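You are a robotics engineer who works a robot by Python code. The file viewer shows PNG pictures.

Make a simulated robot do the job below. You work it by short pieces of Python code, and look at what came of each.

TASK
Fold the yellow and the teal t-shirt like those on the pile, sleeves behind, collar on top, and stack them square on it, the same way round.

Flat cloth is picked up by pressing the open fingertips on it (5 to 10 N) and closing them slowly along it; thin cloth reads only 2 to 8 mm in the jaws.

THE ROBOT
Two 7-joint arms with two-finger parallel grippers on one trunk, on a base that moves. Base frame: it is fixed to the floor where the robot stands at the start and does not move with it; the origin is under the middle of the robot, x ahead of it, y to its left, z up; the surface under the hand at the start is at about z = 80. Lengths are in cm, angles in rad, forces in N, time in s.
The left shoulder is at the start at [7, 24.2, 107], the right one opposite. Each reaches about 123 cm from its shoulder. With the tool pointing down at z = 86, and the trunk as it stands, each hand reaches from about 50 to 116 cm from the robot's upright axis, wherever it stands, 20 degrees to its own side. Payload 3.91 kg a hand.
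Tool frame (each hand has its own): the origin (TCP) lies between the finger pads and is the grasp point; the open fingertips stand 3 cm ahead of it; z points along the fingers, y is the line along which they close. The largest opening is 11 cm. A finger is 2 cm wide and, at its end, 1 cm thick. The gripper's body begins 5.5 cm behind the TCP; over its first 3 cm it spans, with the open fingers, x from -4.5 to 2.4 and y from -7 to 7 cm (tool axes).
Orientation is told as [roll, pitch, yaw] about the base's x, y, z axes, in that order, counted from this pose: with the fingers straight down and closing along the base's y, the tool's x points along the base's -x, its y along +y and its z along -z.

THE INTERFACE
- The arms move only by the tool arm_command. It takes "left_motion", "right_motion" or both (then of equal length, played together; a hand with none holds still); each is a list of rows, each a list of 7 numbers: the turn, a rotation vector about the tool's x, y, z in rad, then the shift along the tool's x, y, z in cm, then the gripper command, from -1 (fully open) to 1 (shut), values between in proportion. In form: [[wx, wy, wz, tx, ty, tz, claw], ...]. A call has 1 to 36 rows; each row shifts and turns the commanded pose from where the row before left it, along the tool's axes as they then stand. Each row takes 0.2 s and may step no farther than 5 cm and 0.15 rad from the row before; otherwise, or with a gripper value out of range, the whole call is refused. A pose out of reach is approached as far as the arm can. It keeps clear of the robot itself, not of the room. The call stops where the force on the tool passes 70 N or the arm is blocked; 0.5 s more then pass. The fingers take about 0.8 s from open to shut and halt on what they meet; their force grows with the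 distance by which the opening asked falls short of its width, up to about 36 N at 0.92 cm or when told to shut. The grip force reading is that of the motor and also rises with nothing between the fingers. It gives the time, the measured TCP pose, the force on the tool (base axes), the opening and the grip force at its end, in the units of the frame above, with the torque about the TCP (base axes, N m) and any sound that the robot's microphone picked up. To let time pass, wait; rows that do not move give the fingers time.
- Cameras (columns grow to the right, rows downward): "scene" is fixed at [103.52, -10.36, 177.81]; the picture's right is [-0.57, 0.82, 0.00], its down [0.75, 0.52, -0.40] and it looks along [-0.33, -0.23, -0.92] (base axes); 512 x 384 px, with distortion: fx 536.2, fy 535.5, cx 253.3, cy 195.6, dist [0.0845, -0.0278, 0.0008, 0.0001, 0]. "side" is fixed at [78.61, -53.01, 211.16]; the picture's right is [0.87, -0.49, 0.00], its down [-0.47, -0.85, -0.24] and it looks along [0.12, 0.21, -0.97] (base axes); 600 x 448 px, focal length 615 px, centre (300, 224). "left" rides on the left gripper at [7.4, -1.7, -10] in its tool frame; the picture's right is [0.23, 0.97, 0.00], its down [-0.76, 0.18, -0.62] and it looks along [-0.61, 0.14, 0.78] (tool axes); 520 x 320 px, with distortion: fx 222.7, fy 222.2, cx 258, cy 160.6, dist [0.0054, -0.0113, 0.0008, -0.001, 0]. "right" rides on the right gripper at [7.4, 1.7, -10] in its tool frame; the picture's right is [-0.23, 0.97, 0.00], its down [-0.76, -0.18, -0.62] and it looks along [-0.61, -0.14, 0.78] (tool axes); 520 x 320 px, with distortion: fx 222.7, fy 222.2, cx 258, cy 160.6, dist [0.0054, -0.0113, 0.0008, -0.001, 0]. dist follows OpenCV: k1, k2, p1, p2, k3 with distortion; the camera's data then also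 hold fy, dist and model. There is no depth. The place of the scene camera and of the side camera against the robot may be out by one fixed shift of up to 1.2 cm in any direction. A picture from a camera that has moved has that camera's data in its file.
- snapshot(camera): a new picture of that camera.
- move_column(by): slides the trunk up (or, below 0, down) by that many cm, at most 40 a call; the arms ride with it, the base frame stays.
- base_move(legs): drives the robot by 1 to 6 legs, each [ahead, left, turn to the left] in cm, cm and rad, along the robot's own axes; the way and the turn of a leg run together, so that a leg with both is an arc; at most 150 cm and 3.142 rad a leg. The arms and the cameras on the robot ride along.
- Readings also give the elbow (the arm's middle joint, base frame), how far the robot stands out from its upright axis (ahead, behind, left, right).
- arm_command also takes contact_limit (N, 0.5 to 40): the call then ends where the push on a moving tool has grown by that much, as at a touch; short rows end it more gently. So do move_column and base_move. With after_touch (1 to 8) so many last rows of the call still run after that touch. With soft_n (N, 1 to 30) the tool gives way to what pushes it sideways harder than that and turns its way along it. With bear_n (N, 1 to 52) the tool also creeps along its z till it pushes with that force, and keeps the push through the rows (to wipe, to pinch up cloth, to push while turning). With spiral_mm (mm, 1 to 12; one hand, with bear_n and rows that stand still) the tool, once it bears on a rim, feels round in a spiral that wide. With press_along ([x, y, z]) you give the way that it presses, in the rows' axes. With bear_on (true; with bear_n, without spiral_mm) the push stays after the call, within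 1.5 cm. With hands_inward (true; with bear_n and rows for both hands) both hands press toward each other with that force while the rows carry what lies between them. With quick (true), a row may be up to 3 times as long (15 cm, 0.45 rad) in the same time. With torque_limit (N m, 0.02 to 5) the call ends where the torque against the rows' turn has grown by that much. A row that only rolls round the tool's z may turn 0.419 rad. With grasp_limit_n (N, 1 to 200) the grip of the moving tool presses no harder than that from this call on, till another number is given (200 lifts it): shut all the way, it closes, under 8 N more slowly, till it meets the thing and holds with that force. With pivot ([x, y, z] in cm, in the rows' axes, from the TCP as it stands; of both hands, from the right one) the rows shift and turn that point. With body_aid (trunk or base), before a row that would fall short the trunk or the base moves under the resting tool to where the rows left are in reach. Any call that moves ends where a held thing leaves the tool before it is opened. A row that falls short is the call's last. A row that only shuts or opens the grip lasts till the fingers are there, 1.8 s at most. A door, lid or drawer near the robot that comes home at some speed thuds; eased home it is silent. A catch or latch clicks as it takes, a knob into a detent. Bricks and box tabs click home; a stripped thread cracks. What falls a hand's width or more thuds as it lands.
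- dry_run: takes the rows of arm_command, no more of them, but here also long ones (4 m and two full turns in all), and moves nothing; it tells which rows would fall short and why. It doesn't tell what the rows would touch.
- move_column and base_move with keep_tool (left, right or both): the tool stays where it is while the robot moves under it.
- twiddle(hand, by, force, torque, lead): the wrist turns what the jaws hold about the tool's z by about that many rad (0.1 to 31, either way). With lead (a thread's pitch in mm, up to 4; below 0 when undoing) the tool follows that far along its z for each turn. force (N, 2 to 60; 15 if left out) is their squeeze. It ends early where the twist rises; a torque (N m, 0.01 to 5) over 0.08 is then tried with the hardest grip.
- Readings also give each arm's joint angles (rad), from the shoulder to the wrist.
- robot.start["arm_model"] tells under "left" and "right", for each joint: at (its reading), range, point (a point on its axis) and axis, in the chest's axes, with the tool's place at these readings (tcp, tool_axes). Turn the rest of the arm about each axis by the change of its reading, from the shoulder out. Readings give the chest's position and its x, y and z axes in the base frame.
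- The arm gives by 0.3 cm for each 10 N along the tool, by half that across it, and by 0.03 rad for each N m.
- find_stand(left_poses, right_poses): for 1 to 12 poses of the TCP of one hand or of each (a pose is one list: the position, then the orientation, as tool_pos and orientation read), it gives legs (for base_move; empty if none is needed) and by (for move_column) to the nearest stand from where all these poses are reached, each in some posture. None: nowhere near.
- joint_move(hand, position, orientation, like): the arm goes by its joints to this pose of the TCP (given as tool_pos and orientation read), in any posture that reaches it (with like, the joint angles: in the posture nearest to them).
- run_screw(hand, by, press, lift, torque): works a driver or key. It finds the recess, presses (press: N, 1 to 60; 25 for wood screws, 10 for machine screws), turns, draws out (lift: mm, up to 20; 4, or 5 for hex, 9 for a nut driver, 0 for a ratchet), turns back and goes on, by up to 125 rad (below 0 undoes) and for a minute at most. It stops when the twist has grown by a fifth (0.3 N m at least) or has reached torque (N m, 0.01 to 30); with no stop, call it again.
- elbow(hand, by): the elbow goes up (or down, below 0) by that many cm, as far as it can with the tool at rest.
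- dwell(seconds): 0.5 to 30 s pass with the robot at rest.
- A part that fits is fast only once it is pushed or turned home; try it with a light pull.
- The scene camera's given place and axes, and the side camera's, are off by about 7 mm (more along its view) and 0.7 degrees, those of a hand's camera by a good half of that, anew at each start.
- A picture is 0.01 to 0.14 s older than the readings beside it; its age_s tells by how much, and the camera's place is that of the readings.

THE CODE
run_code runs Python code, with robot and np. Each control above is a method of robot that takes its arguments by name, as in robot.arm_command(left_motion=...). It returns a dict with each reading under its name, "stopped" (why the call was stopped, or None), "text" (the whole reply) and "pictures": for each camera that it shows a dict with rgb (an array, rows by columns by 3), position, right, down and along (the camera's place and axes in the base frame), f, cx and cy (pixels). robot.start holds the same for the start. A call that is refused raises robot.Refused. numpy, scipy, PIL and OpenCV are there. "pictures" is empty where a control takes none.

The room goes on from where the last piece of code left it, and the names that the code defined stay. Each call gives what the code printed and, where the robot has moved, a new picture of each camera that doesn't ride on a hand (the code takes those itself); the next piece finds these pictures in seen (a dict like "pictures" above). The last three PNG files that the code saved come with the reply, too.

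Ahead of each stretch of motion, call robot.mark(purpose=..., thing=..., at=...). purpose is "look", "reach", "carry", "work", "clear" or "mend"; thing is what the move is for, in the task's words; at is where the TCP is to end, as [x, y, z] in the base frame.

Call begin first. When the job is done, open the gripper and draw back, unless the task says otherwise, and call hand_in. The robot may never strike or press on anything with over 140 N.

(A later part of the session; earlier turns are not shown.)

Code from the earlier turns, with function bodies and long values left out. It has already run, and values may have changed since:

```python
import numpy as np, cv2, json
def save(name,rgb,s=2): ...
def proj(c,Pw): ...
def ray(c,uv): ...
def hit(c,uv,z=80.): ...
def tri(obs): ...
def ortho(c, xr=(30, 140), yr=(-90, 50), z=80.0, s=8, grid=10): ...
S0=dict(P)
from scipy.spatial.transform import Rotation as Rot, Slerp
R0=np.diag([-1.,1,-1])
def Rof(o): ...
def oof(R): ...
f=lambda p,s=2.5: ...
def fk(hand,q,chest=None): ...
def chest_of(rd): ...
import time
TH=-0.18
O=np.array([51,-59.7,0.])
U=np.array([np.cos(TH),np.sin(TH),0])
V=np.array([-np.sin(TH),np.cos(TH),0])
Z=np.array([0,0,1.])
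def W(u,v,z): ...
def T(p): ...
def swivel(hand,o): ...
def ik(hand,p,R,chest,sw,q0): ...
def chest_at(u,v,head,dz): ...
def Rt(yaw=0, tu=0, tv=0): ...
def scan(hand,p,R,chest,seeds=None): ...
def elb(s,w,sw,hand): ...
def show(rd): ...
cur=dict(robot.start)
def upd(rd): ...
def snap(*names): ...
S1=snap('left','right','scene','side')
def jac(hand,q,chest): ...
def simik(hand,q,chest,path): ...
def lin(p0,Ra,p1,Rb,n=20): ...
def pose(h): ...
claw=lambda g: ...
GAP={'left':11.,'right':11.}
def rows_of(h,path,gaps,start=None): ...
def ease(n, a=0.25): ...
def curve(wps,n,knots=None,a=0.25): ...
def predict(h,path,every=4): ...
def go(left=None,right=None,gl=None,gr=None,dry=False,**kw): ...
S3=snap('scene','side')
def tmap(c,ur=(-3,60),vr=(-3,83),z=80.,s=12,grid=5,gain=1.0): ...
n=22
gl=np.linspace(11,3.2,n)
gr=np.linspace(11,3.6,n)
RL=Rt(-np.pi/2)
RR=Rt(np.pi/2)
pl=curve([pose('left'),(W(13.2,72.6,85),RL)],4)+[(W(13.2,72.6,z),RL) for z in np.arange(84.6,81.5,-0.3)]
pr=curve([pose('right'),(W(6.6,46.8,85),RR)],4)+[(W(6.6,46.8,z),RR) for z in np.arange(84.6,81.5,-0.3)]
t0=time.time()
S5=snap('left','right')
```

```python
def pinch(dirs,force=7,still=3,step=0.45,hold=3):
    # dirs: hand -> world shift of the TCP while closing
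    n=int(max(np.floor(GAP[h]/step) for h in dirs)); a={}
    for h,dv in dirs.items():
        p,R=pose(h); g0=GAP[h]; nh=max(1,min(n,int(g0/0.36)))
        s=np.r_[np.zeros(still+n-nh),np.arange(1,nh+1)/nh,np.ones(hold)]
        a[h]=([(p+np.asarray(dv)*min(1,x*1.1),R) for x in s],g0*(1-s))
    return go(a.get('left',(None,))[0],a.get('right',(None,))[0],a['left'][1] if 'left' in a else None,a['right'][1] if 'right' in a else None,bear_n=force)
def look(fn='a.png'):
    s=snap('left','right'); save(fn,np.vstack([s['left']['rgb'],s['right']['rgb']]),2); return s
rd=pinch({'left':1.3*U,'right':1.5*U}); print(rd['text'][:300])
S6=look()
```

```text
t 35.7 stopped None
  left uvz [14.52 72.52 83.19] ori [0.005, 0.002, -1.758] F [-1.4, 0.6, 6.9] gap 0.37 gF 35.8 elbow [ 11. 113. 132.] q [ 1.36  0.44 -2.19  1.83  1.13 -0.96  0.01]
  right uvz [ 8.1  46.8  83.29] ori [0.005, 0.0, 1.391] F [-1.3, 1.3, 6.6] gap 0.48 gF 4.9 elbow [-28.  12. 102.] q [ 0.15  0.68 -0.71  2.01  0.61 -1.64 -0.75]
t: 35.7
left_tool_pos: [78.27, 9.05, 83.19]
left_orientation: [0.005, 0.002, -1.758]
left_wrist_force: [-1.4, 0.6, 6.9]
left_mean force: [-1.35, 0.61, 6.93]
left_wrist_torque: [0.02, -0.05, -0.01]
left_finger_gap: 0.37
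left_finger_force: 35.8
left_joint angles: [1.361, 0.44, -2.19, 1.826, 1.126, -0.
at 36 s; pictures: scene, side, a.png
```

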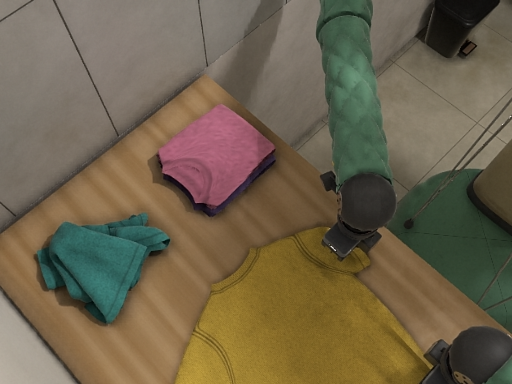

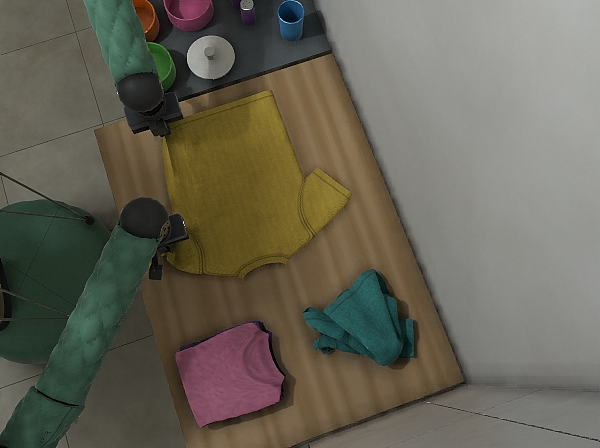

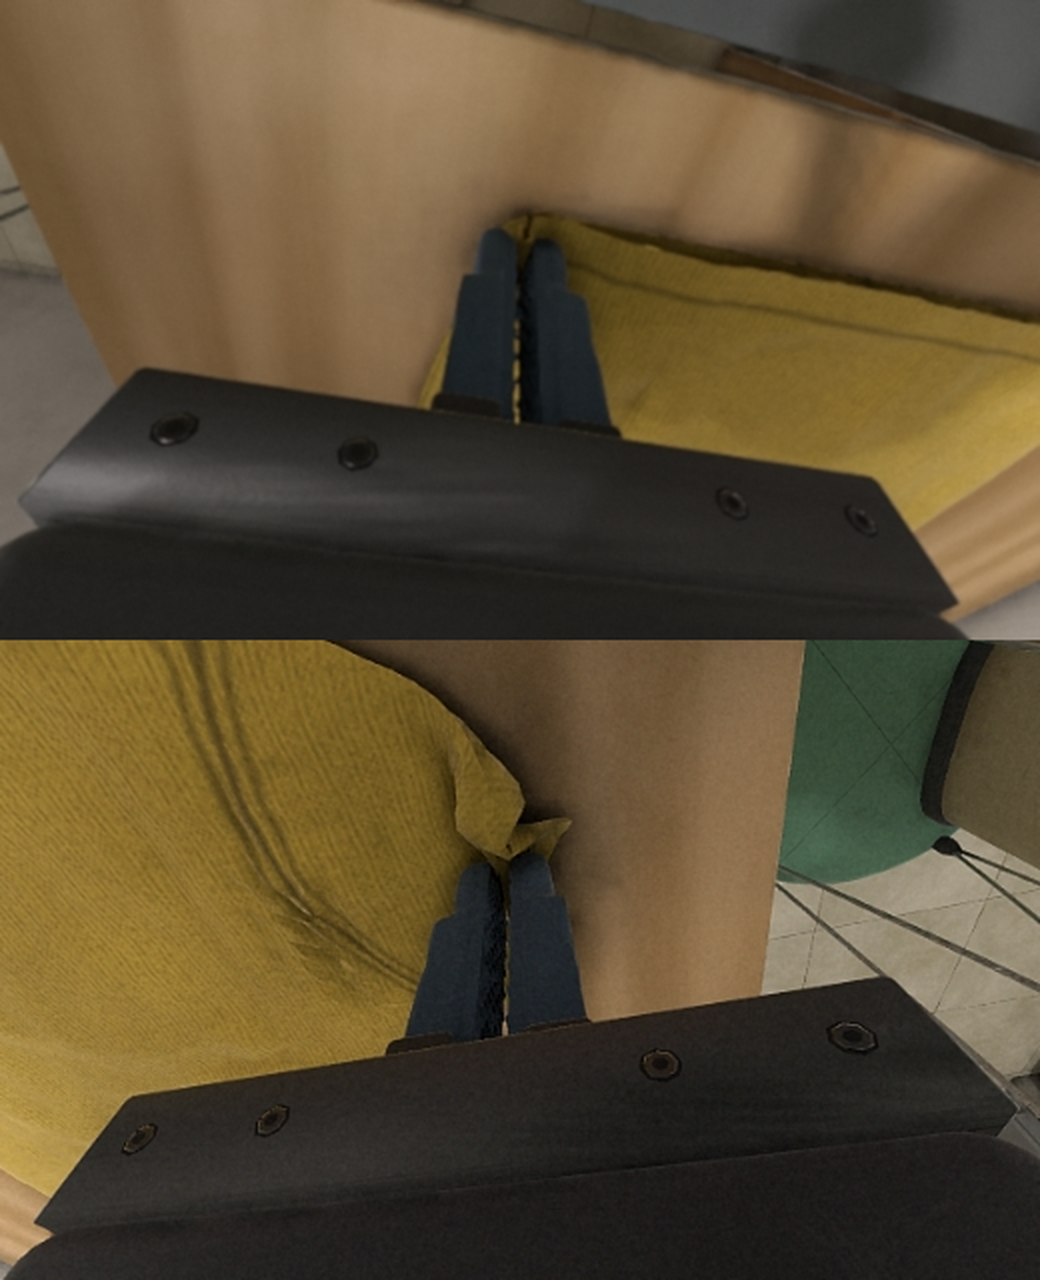

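```python
save('a.png',tmap(seen['side'],gain=1.3),1)
def arc(h,tip1,height,lean,axis,n,yaw,lift_first=True):
    # fingertip goes over a half ellipse from where it is to tip1 (u,v,z); the tool leans on the way
    p,R=pose(h); t0=T(p+3*R[:,2]); t1=np.array(tip1,float); out=[]
    for s in ease(n,0.2):
        a=np.pi*s; k=(1-np.cos(a))/2
        tp=t0+(t1-t0)*k+np.array([0,0,height*np.sin(a)])
        Rn=Rt(yaw,*(np.array(axis)*lean*s))
        out.append((W(*tp)-3*Rn[:,2],Rn))
    return out
n=14
pl=arc('left',(19.0,72.5,81.6),2.0,-0.55,(1,0),n,-np.pi/2)
pr=arc('right',(25.0,46.8,81.8),6.0,-0.4,(1,0),n,np.pi/2)
go(pl,pr,dry=True)
```

```text
left rows 14 max step 0.75 0.046
left elbow end [ 11. 109. 130.] min v 108.9 min z 129.6 q end [ 1.29  0.38 -2.05  1.43  1.89 -1.25 -0.63] margin [1.59 0.78 0.38 0.7  0.97 0.75 2.37] err 0.0
right rows 14 max step 2.32 0.033
right elbow end [-10.  22. 104.] min v 11.5 min z 102.3 q end [ 0.53  0.46 -0.72  1.45  0.9  -1.95 -0.96] margin [1.31 0.86 1.85 0.49 1.97 0.06 2.05] err 0.0
every row is in reach
at 36 s; pictures: scene, side, a.png
```

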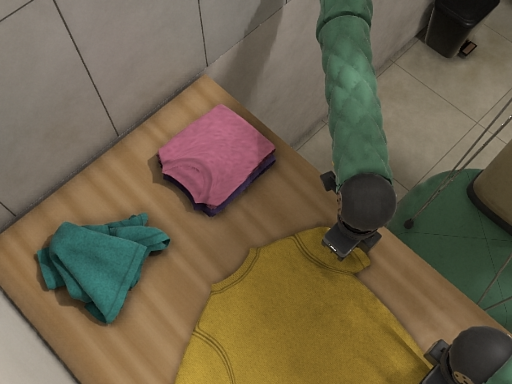

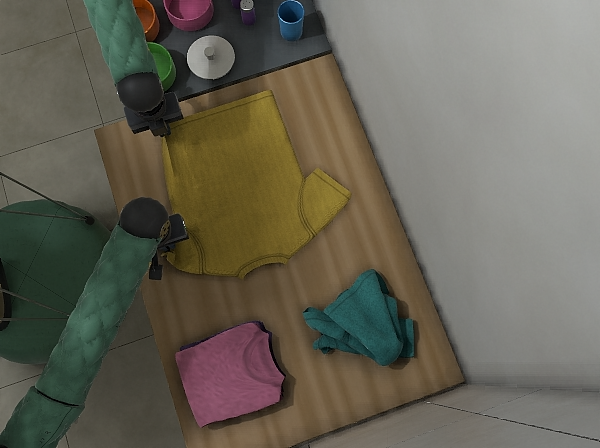

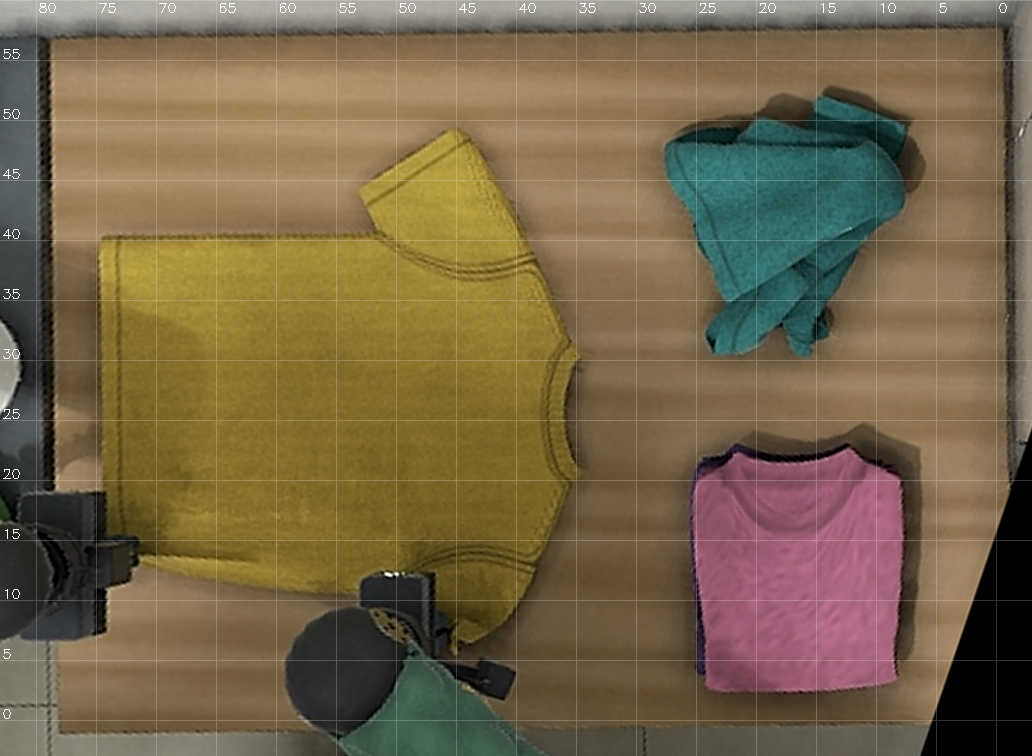

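```python
robot.mark(purpose='work',thing='yellow t-shirt, fold near side and sleeve',at=list(pr[-1][0]))
go(pl,pr)
S7=look(); save('b.png',tmap(robot.snapshot(camera='side')['pictures']['side'],gain=1.3),1)
```

```text
t 39.1 stopped None
  left uvz [20.55 72.59 83.99] ori [-0.548, -0.009, -1.749] F [1.2, 0.1, 0.9] gap 0.35 gF 36.0 elbow [ 11. 110. 129.] q [ 1.29  0.39 -2.04  1.45  1.87 -1.24 -0.62]
  right uvz [26.19 46.78 84.42] ori [0.391, 0.0, 1.393] F [-0.1, 0.2, 0.3] gap 0.44 gF 4.2 elbow [ -8.  17. 108.] q [ 0.64  0.56 -0.94  1.48  1.07 -1.8  -0.86]
at 39 s; pictures: scene, side, a.png, b.png
```

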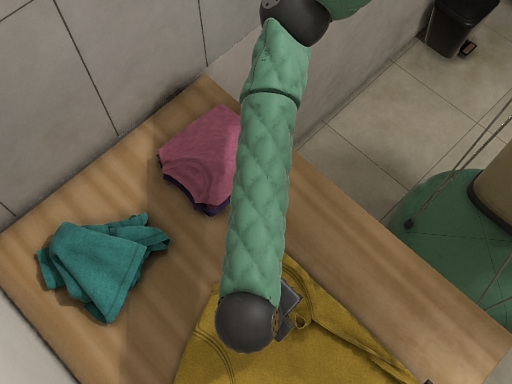

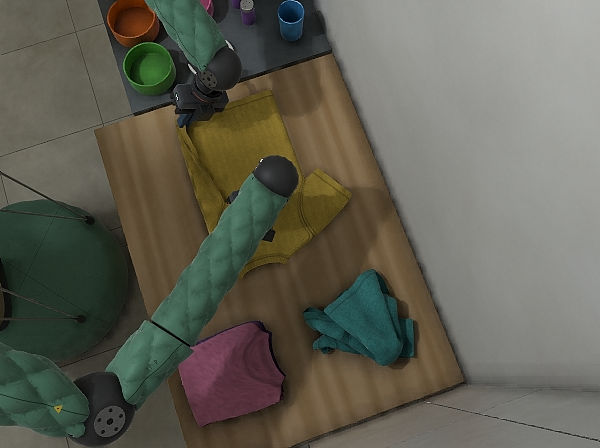

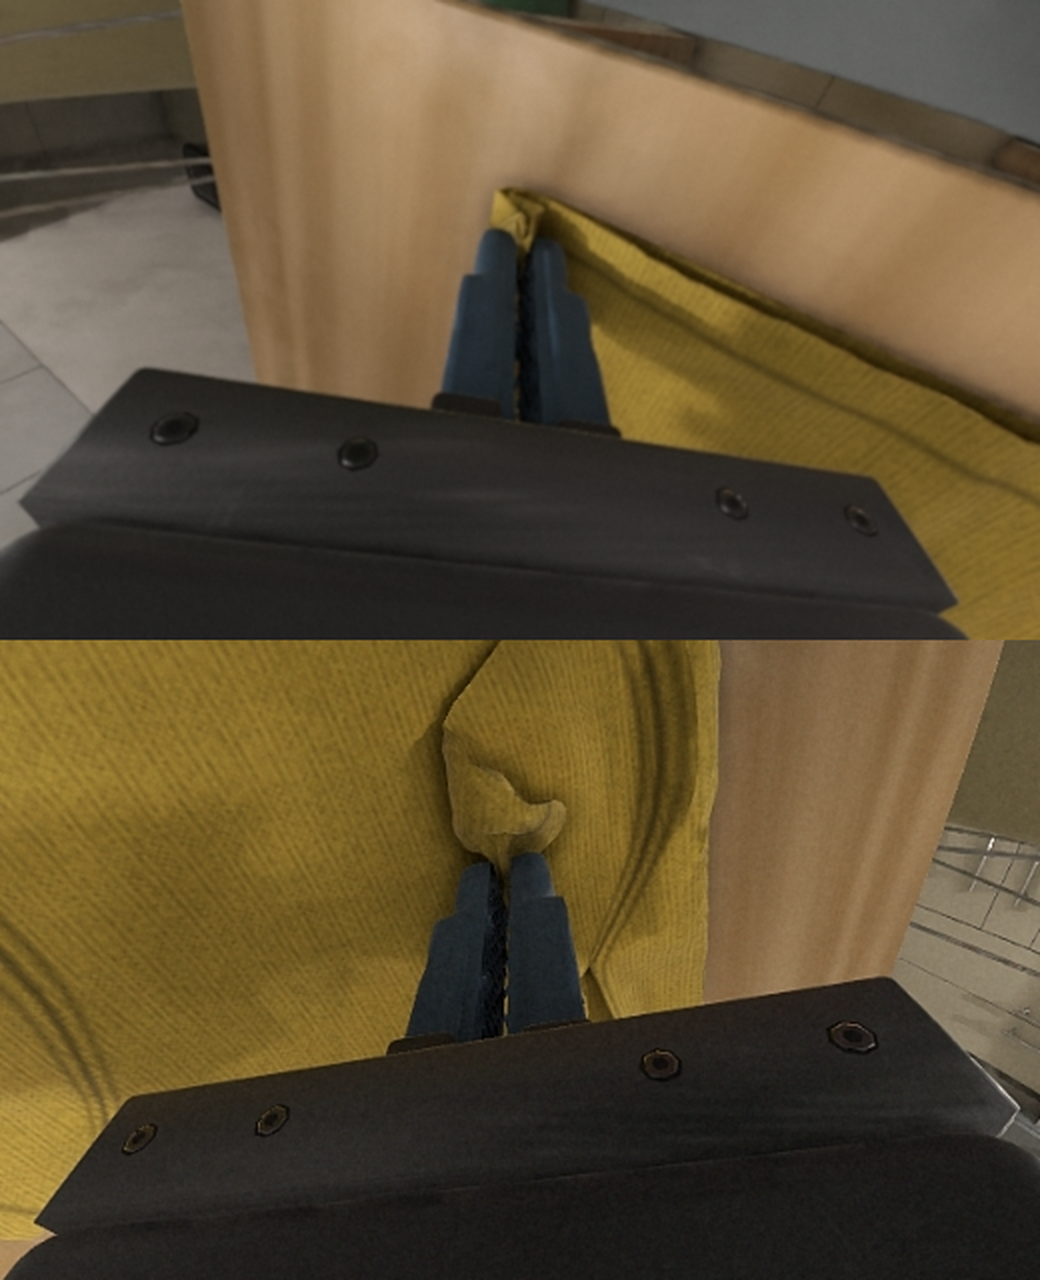

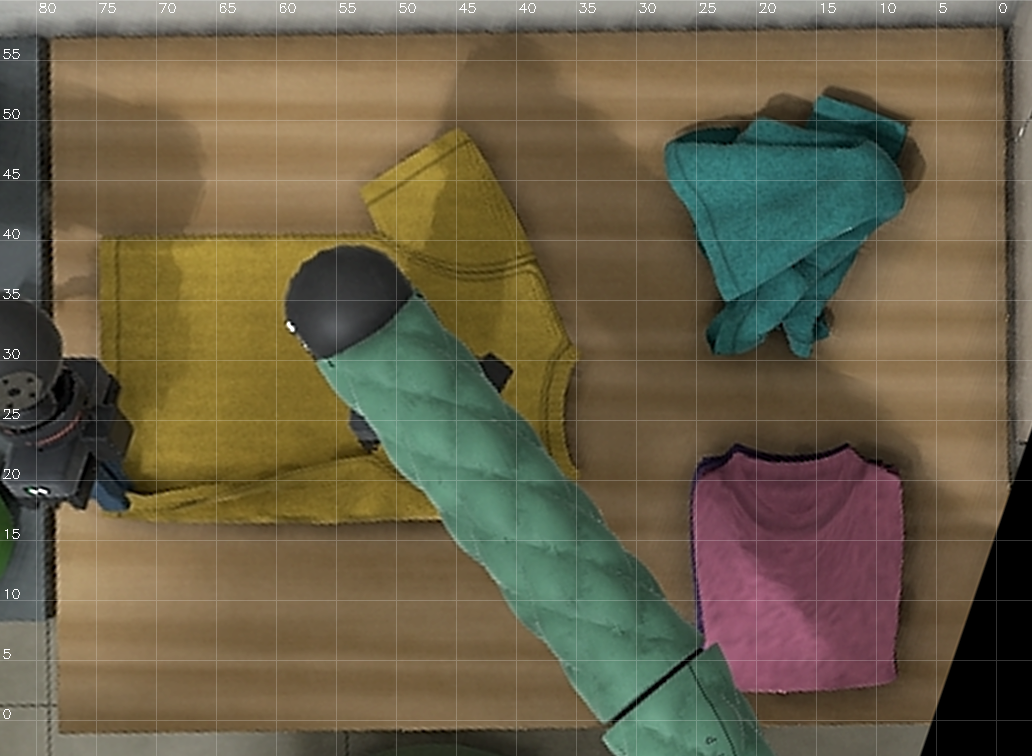

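```python
(p1,R1),(p2,R2)=pose('left'),pose('right')
n=16
pl=[(p1+.1*Z,R1),(p1+.2*Z,R1),(p1+.3*Z+.2*U,R1),(p1+.3*Z+.5*U,R1)]+curve([(p1+.3*Z+.5*U,R1),(p1+4*U+0.6*Z,R1),(W(31,72.6,88),Rt(-np.pi/2,-.3)),(W(38.7,72.8,88),RL)],n)
pr=[(p2+.1*Z,R2),(p2+.2*Z,R2),(p2+.3*Z+.2*U,R2),(p2+.3*Z+.5*U,R2)]+curve([(p2+.3*Z+.5*U,R2),(p2+4*U+0.6*Z,R2),(W(37,47,88),Rt(np.pi/2,-.2)),(W(44.7,47.2,88),RR)],n)
gl=np.r_[1.2,2.0,2.9,np.full(n+1,2.9)]; gr=np.r_[1.3,2.4,3.3,np.full(n+1,3.3)]
if go(pl,pr,gl,gr,dry=True):
    robot.mark(purpose='reach',thing='yellow t-shirt, far sleeve and hem corner',at=list(W(44.7,47.2,83.3)))
    go(pl,pr,gl,gr)
    S8=look(); save('b.png',tmap(robot.snapshot(camera='side')['pictures']['side'],gain=1.3),1)
    save('c.png',np.hstack([tmap(S8['left'],(14,54),(58,82),80.3,20,2),tmap(S8['right'],(14,54),(34,60),80.3,20,2)]),1)
```

```text
left rows 20 max step 1.53 0.055
left elbow end [ 14. 107. 135.] min v 106.7 min z 129.4 q end [ 1.41  0.33 -2.07  1.33  1.55 -1.   -0.54] margin [1.56 0.74 0.5  1.06 0.95 0.72 2.31] err 0.0
right rows 20 max step 1.5 0.037
right elbow end [  1.  23. 112.] min v 17.2 min z 108.3 q end [ 0.82  0.45 -0.95  1.21  0.87 -1.53 -1.  ] margin [1.79 0.85 1.61 1.04 1.78 0.19 2.  ] err 0.0
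every row is in reach
t 43.7 stopped None
  left uvz [38.74 72.78 87.91] ori [-0.005, 0.005, -1.749] F [-0.1, 0.1, 0.3] gap 2.88 gF 0.2 elbow [ 13. 107. 135.] q [ 1.42  0.33 -2.08  1.34  1.54 -1.   -0.52]
  right uvz [44.79 47.25 87.88] ori [0.003, 0.0, 1.393] F [-0.3, 0.1, 0.0] gap 3.34 gF 0.0 elbow [  0.  23. 112.] q [ 0.82  0.45 -0.95  1.23  0.87 -1.53 -1.  ]
at 44 s; pictures: scene, side, a.png, b.png, c.png
```

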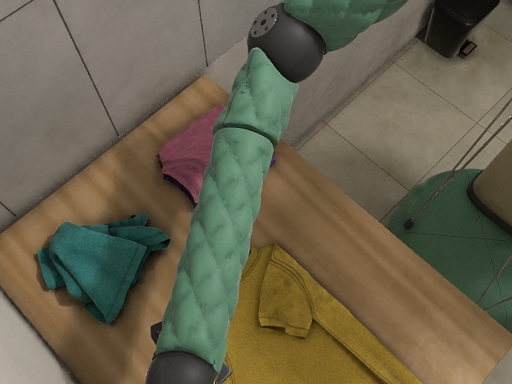

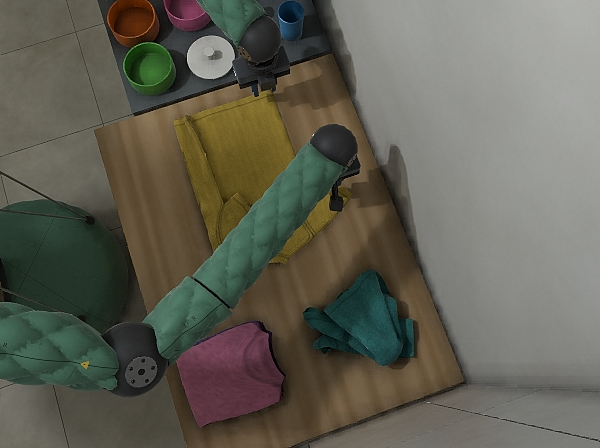

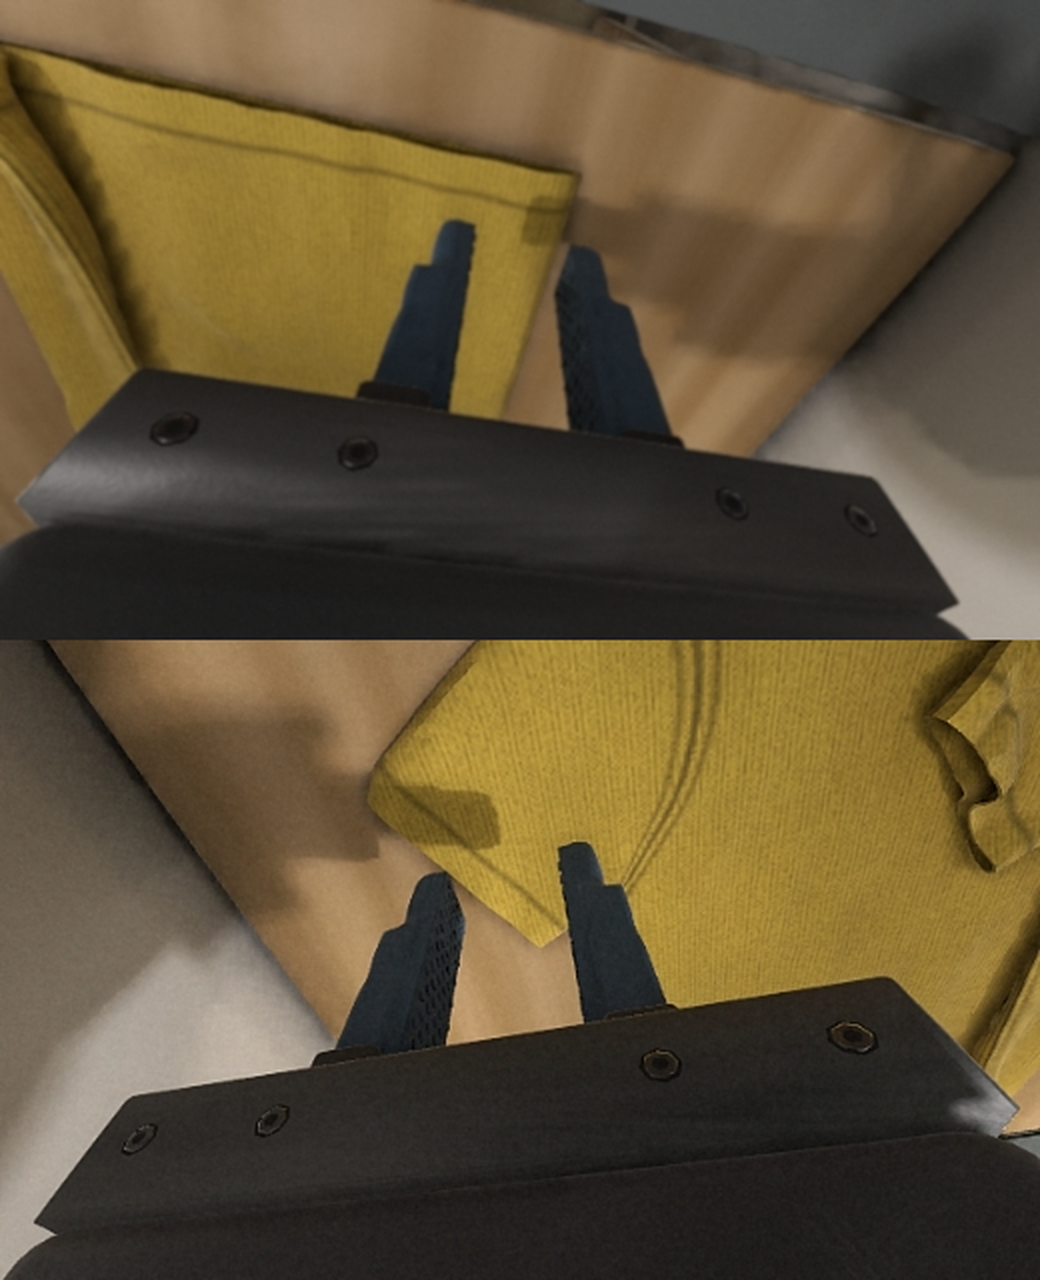

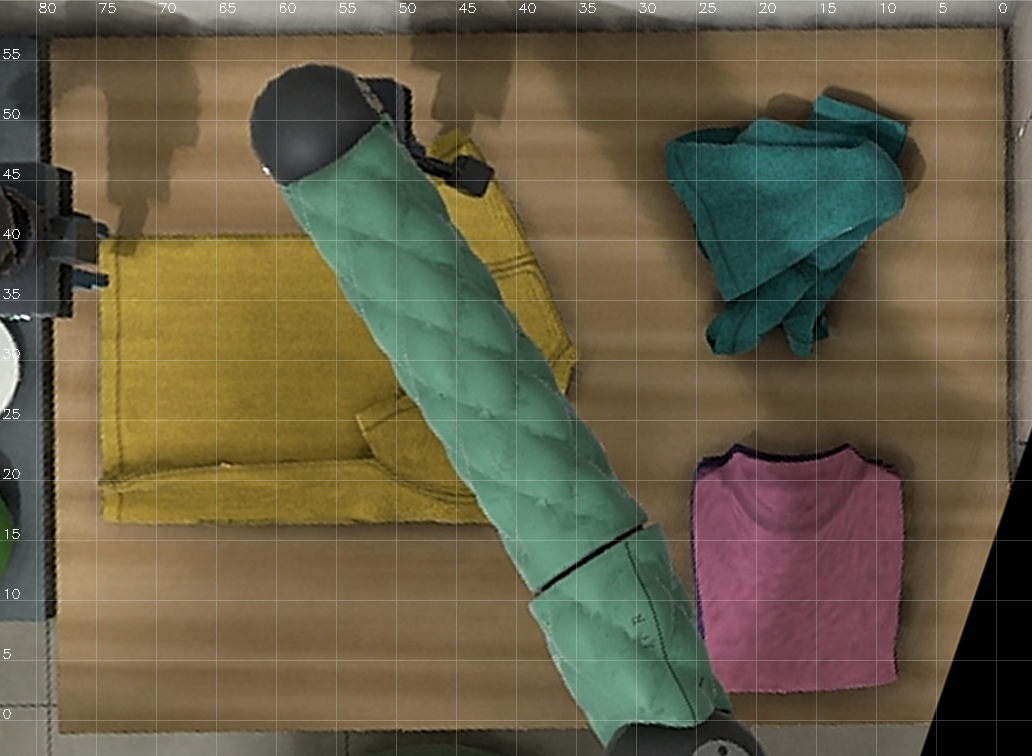

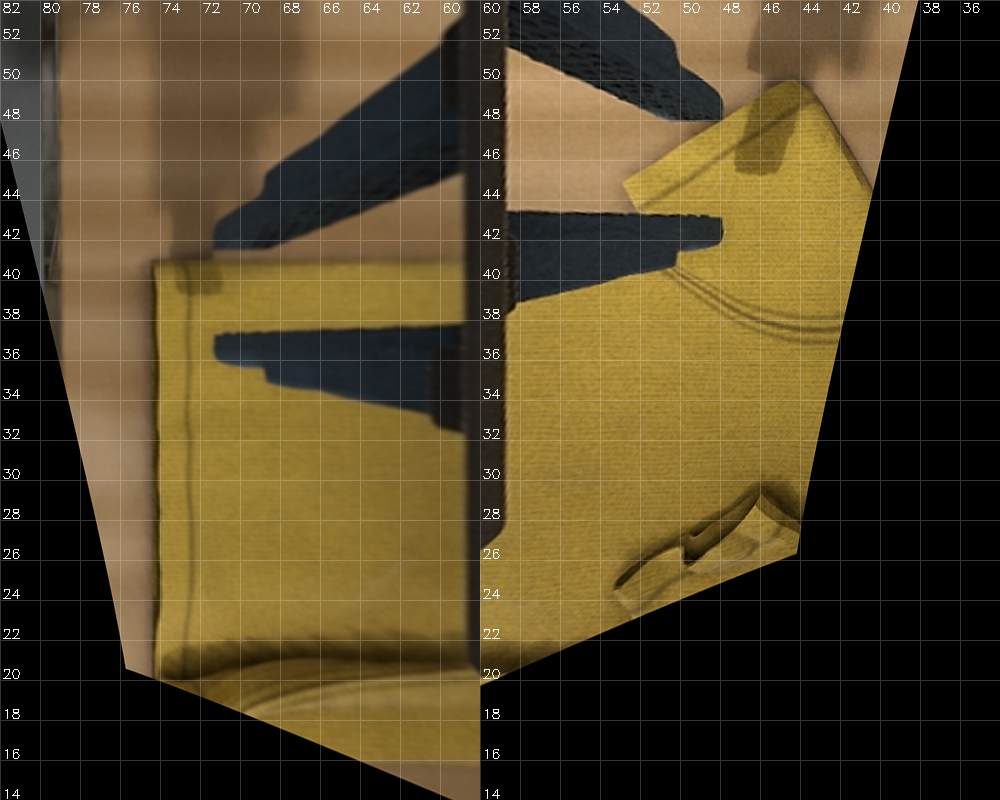

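```python
def pinch(dirs,force=7,still=2,step=0.42,hold=3):
    n=int(max(np.floor(GAP[h]/step) for h in dirs)); a={}
    for h,dv in dirs.items():
        p,R=pose(h); g0=GAP[h]; nh=max(1,min(n,int(g0/0.36)))
        s=np.r_[np.zeros(still+n-nh),np.arange(1,nh+1)/nh,np.ones(hold)]
        sl=np.minimum(1,1.12*(0.4*s+0.6*np.r_[s[1:],1]))
        a[h]=([(p+np.asarray(dv)*x,R) for x in sl],g0*(1-s))
    return go(a.get('left',(None,))[0],a.get('right',(None,))[0],a['left'][1] if 'left' in a else None,a['right'][1] if 'right' in a else None,bear_n=force)
go(curve([pose('left'),(W(39.2,72.8,83.4),RL)],6),curve([pose('right'),(W(45.2,47.2,83.4),RR)],6),np.full(6,2.55),None)
rd=pinch({'left':-1.1*U,'right':-1.45*U})
S9=look(); save('b.png',tmap(robot.snapshot(camera='side')['pictures']['side'],gain=1.3),1)
```

```text
t 45.3 stopped None
  left uvz [39.27 72.8  83.35] ori [-0.002, -0.002, -1.749] F [-0.2, -0.1, 0.6] gap 2.6 gF 0.1 elbow [ 13. 105. 132.] q [ 1.36  0.3  -2.08  1.25  1.53 -0.96 -0.56]
  right uvz [45.09 47.15 83.4 ] ori [0.003, 0.002, 1.393] F [0.1, 0.3, 0.5] gap 3.34 gF 0.1 elbow [  0.  24. 111.] q [ 0.8   0.42 -0.96  1.14  0.85 -1.46 -1.03]
t 52.7 stopped None
  left uvz [38.27 72.81 83.2 ] ori [0.004, -0.002, -1.752] F [0.4, -0.1, 9.4] gap 0.31 gF 15.3 elbow [ 13. 106. 132.] q [ 1.35  0.31 -2.08  1.27  1.51 -0.95 -0.54]
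  right uvz [43.67 47.16 83.28] ori [-0.005, -0.002, 1.389] F [1.3, 0.3, 6.0] gap 0.48 gF 4.1 elbow [ -1.  23. 111.] q [ 0.78  0.44 -0.95  1.18  0.84 -1.46 -1.01]
at 53 s; pictures: scene, side, a.png, b.png
```

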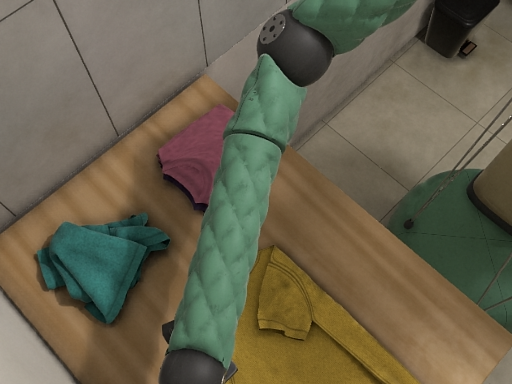

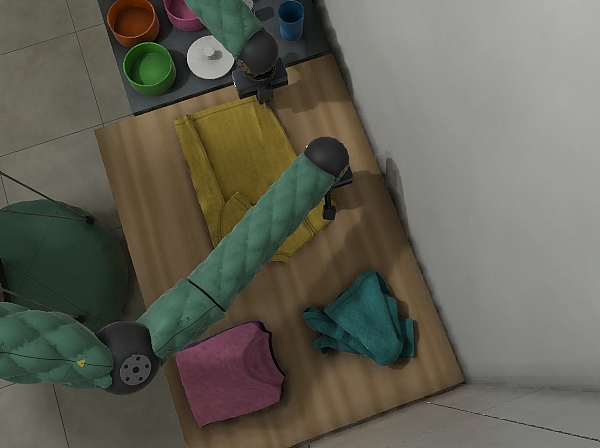

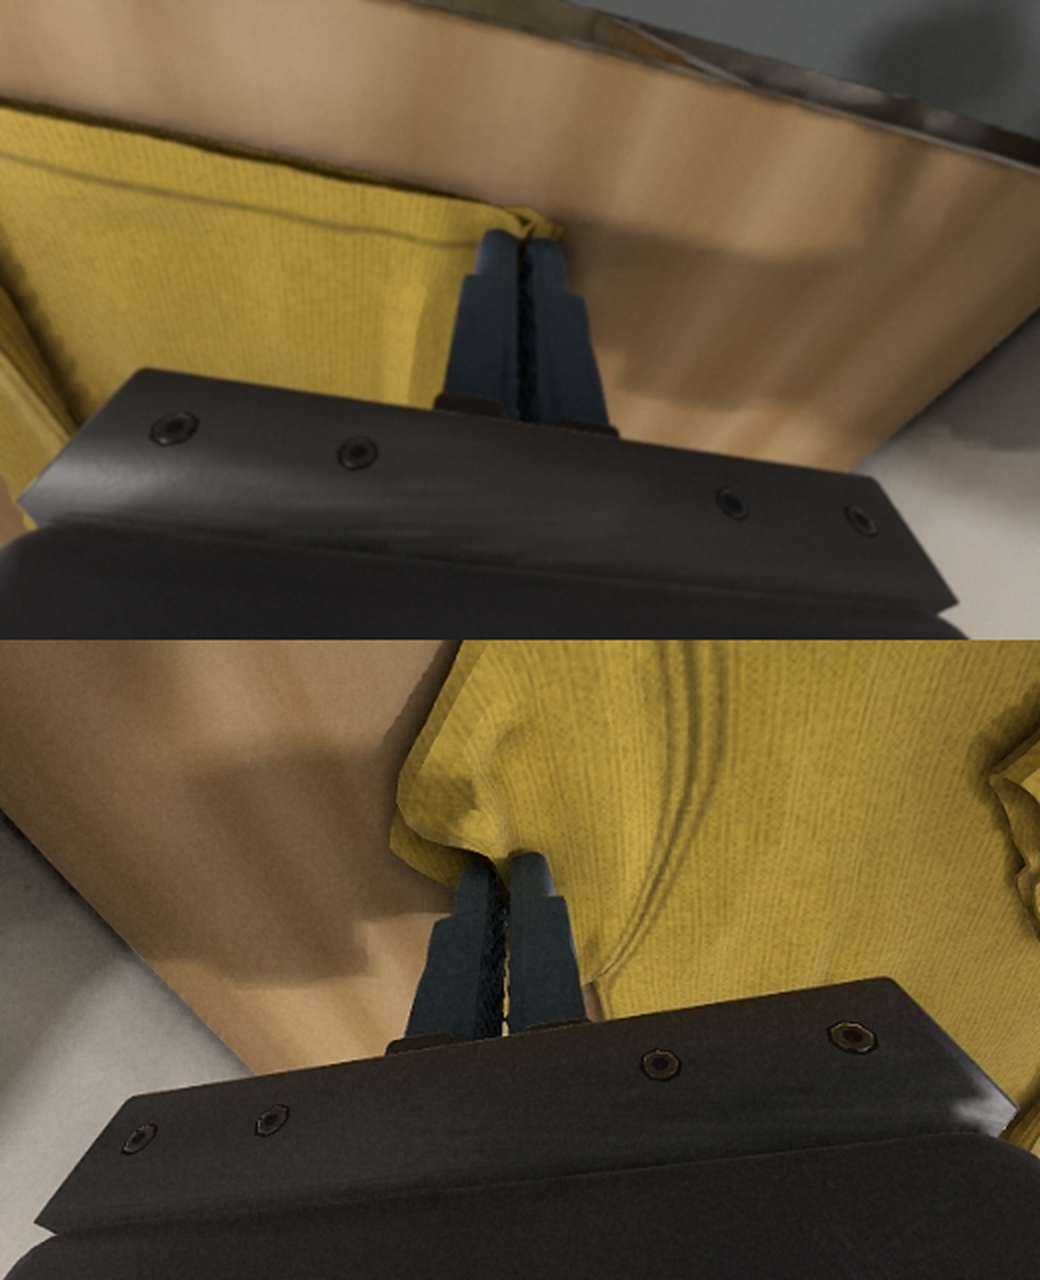

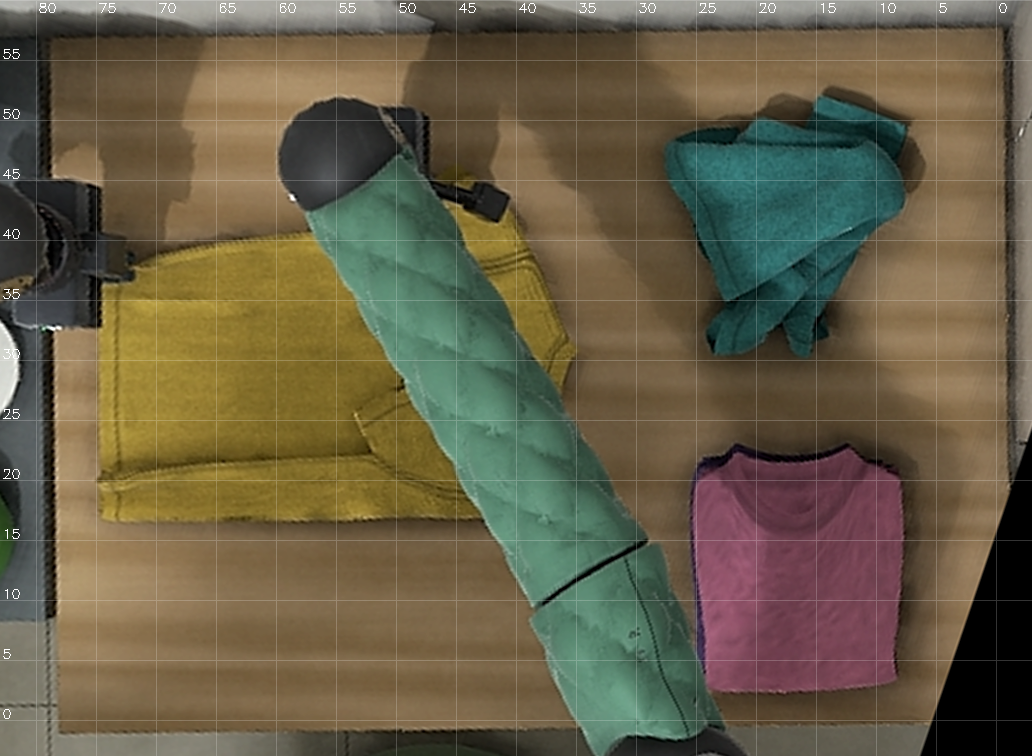

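```python
n=14
pl=arc('left',(31.2,72.8,81.7),2.8,0.65,(1,0),n,-np.pi/2)
pr=arc('right',(25.7,47.2,82.1),6.0,0.45,(1,0),n,np.pi/2)
ok=go(pl,pr,dry=True); el=min(o[1][1] for o in predict('right',pr))
if ok and el>9:
    robot.mark(purpose='work',thing='yellow t-shirt, fold far side and sleeve',at=list(pr[-1][0]))
    go(pl,pr)
    S10=look(); save('b.png',tmap(robot.snapshot(camera='side')['pictures']['side'],gain=1.3),1)
```

```text
left rows 14 max step 1.1 0.054
left elbow end [ 11. 111. 132.] min v 105.8 min z 131.6 q end [ 1.34  0.42 -2.2   1.72  0.4  -1.03  0.39] margin [1.53 0.72 0.37 0.79 1.36 0.98 2.47] err 0.0
right rows 14 max step 2.47 0.037
right elbow end [-17.  10. 108.] min v 9.5 min z 107.8 q end [ 0.45  0.73 -0.97  1.87  0.4  -1.26 -0.6 ] margin [1.6  0.84 1.59 0.63 2.02 0.54 1.99] err 0.0
every row is in reach
right elbow end [-17.  10. 108.] min v 9.5 min z 107.8 q end [ 0.45  0.73 -0.97  1.87  0.4  -1.26 -0.6 ] margin [1.6  0.84 1.59 0.63 2.02 0.54 1.99] err 0.0
t 55.9 stopped None
  left uvz [29.21 72.75 83.81] ori [0.649, -0.003, -1.751] F [-2.5, -1.3, -1.3] gap 0.24 gF 13.7 elbow [ 11. 111. 131.] q [ 1.34  0.42 -2.2   1.72  0.38 -1.03  0.4 ]
  right uvz [24.46 47.22 84.62] ori [-0.449, 0.0, 1.391] F [-0.5, 0.2, 0.2] gap 0.46 gF 3.7 elbow [-17.  10. 108.] q [ 0.44  0.73 -0.97  1.86  0.39 -1.25 -0.6 ]
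at 57 s; pictures: scene, side, a.png, b.png
```

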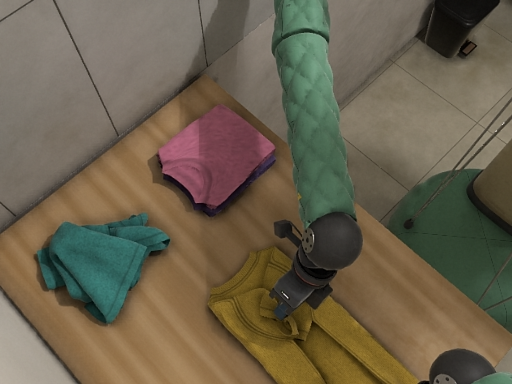

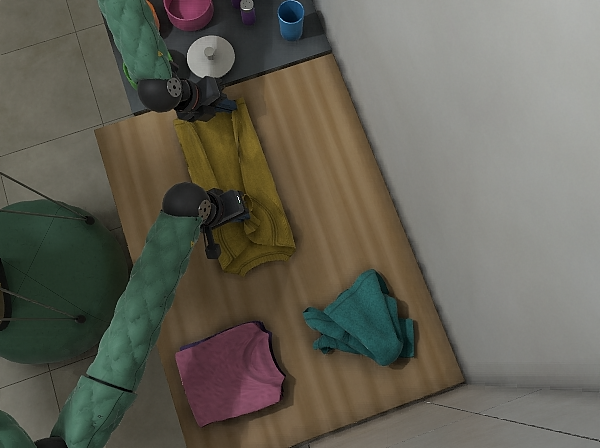

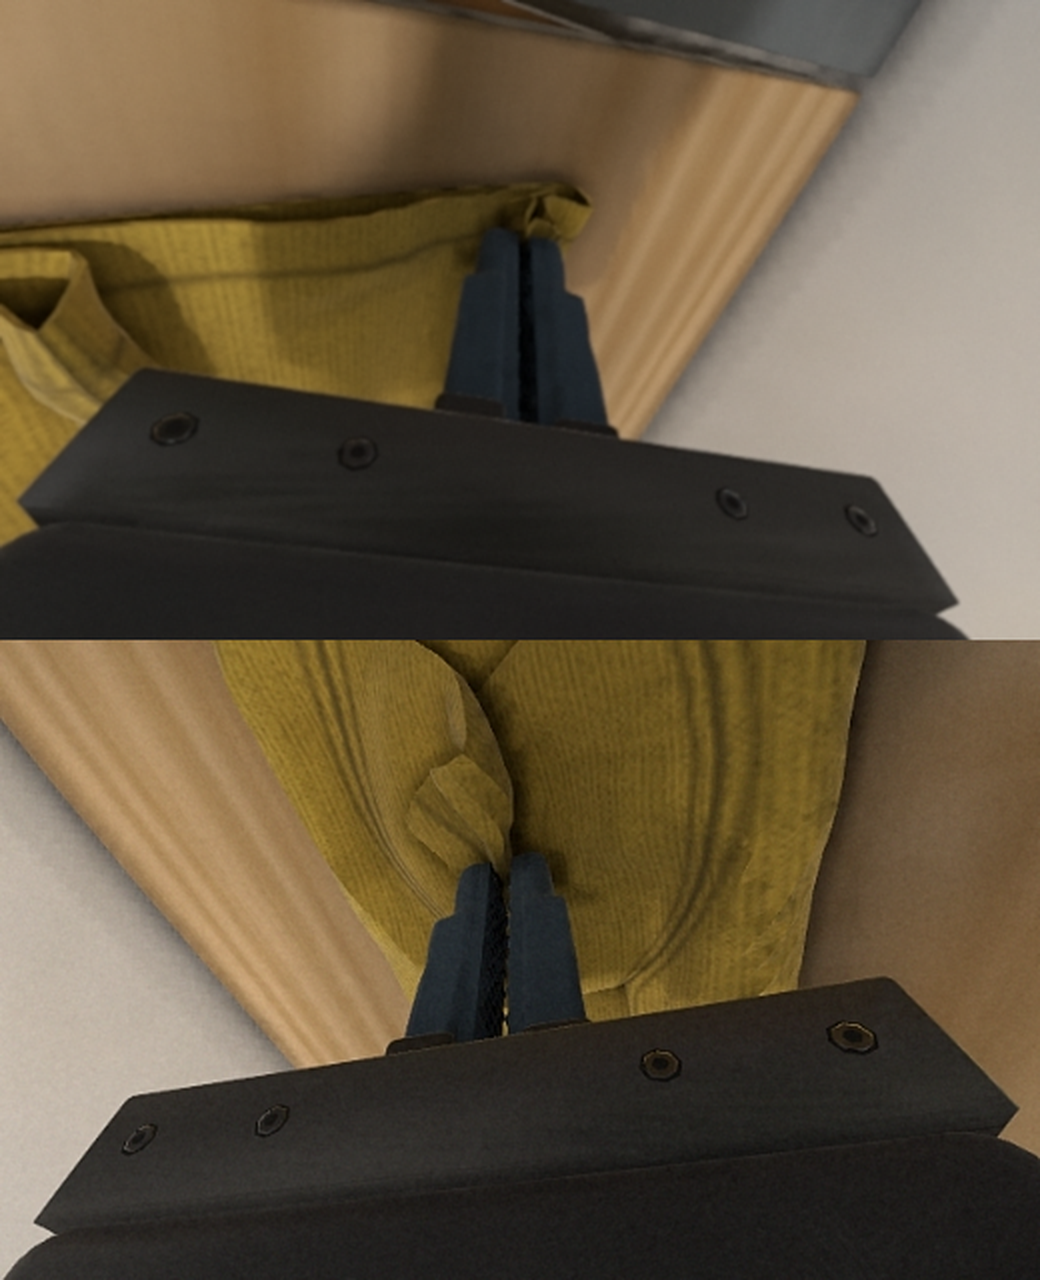

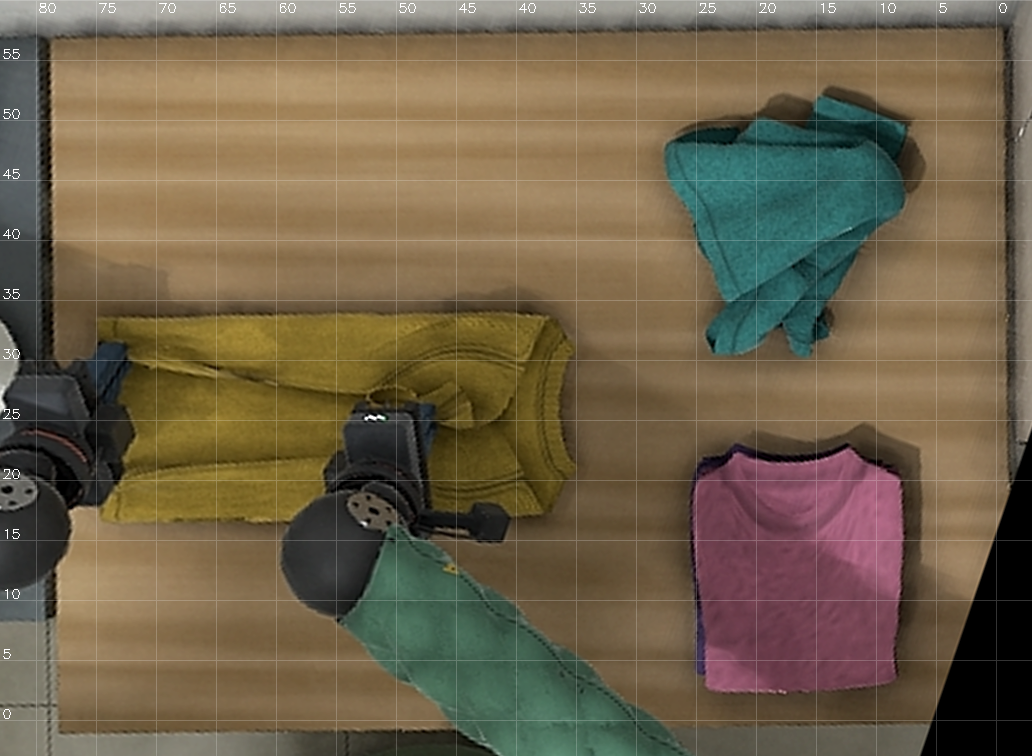

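```python
def tipP(u,v,z,R): return (W(u,v,z)-3*R[:,2],R)
def Rl(yaw,side=0.,fwd=0.):
    # lean in the hand's own heading: fwd tips the fingers along the heading (about the closing axis), side tips them to the heading's left
    Rz=Rot.from_euler('z',TH+yaw).as_matrix()
    return Rz@Rot.from_rotvec([side,0,0]).as_matrix()@Rot.from_rotvec([0,-fwd,0]).as_matrix()@R0
def plan(L,R_,verbose=True):
    # L,R_: lists of poses; dry run with long rows and elbow prediction
    a={}; els={}
    for h,wp in(('left',L),('right',R_)):
        if wp is None: continue
        a[h+'_motion']=rows_of(h,wp,GAP[h]); full=[]; pv=pose(h)
        for w in wp: full+=lin(*pv,*w,10); pv=w
        ch=chest_of(cur); q=cur[h+'_joint angles']; off=fk(h,q,ch)[0]-pose(h)[0]
        out=simik(h,q,ch,[(p+off,R) for p,R in full])
        if verbose:
            for i,o in enumerate(out[9::10]): print(' ',h,i+1,o[0].round(2),o[1].round(),round(o[2],1))
    print(robot.dry_run(**a)['text'])
fl,fr=0.28,-0.1
L=[tipP(24,73,88,Rt(-np.pi/2,0.5)),tipP(18.7,72.5,88,Rl(0,0,fl)),tipP(18.7,72.5,80.6,Rl(0,0,fl)),tipP(18.7,56,93,Rl(0,0.1,fl)),tipP(18.7,39,82.5,Rl(0,0.3,fl)),tipP(18.7,55,88,Rl(0,0,fl)),tipP(18.7,55,81,Rl(0,0,fl))]
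R_=[tipP(22,47,88,Rt(np.pi/2,0.3)),tipP(32,72.5,88,Rl(0,0,fr)),tipP(32,72.5,80.6,Rl(0,0,fr)),tipP(32,56,93,Rl(0,0.25,fr)),tipP(32,39,82.5,Rl(0,0.55,fr)),tipP(32,55,88,Rl(0,0,fr)),tipP(32,55,81,Rl(0,0,fr))]
plan(L,R_)
```

```text
left 1 [ 1.44  0.47 -2.19  1.93  0.6  -1.09  0.33] [ 11. 114. 137.] 0.0
  left 2 [ 1.11  0.6  -1.75  1.97  0.75 -1.31  1.53] [  4. 120. 124.] 0.0
  left 3 [ 1.04  0.57 -1.79  1.86  0.67 -1.22  1.53] [  3. 118. 120.] 0.0
  left 4 [ 1.15  0.27 -1.71  1.83  0.84 -1.55  1.61] [ 10. 103. 123.] 0.0
  left 5 [ 1.06 -0.15 -1.81  1.28  0.83 -1.6   1.55] [  8.  80. 118.] 0.0
  left 6 [ 1.09  0.29 -1.73  1.78  0.77 -1.41  1.62] [  9. 104. 120.] 0.0
  left 7 [ 1.03  0.26 -1.77  1.68  0.71 -1.32  1.61] [  7. 103. 117.] 0.0
  right 1 [ 0.48  0.77 -0.94  1.98  0.59 -1.45 -0.61] [-16.   8. 110.] 0.0
  right 2 [ 0.56  0.04 -0.64  1.4   0.43 -1.92  0.67] [ -6.  44. 101.] 0.0
  right 3 [ 0.54  0.04 -0.66  1.29  0.41 -1.79  0.64] [ -7.  44. 100.] 0.0
  right 4 [ 0.47  0.24 -0.39  1.61  0.7  -1.93  0.52] [-10.  32.  99.] 0.0
  right 5 [ 0.36  0.37 -0.16  1.39  0.96 -1.74  0.15] [-16.  25.  99.] 0.0
  right 6 [ 0.5   0.25 -0.53  1.54  0.51 -1.94  0.54] [ -9.  32. 100.] 0.0
  right 7 [ 0.47  0.24 -0.55  1.44  0.49 -1.82  0.51] [-11.  32.  99.] 0.0
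every row is in reach
at 59 s; pictures: scene, side
```

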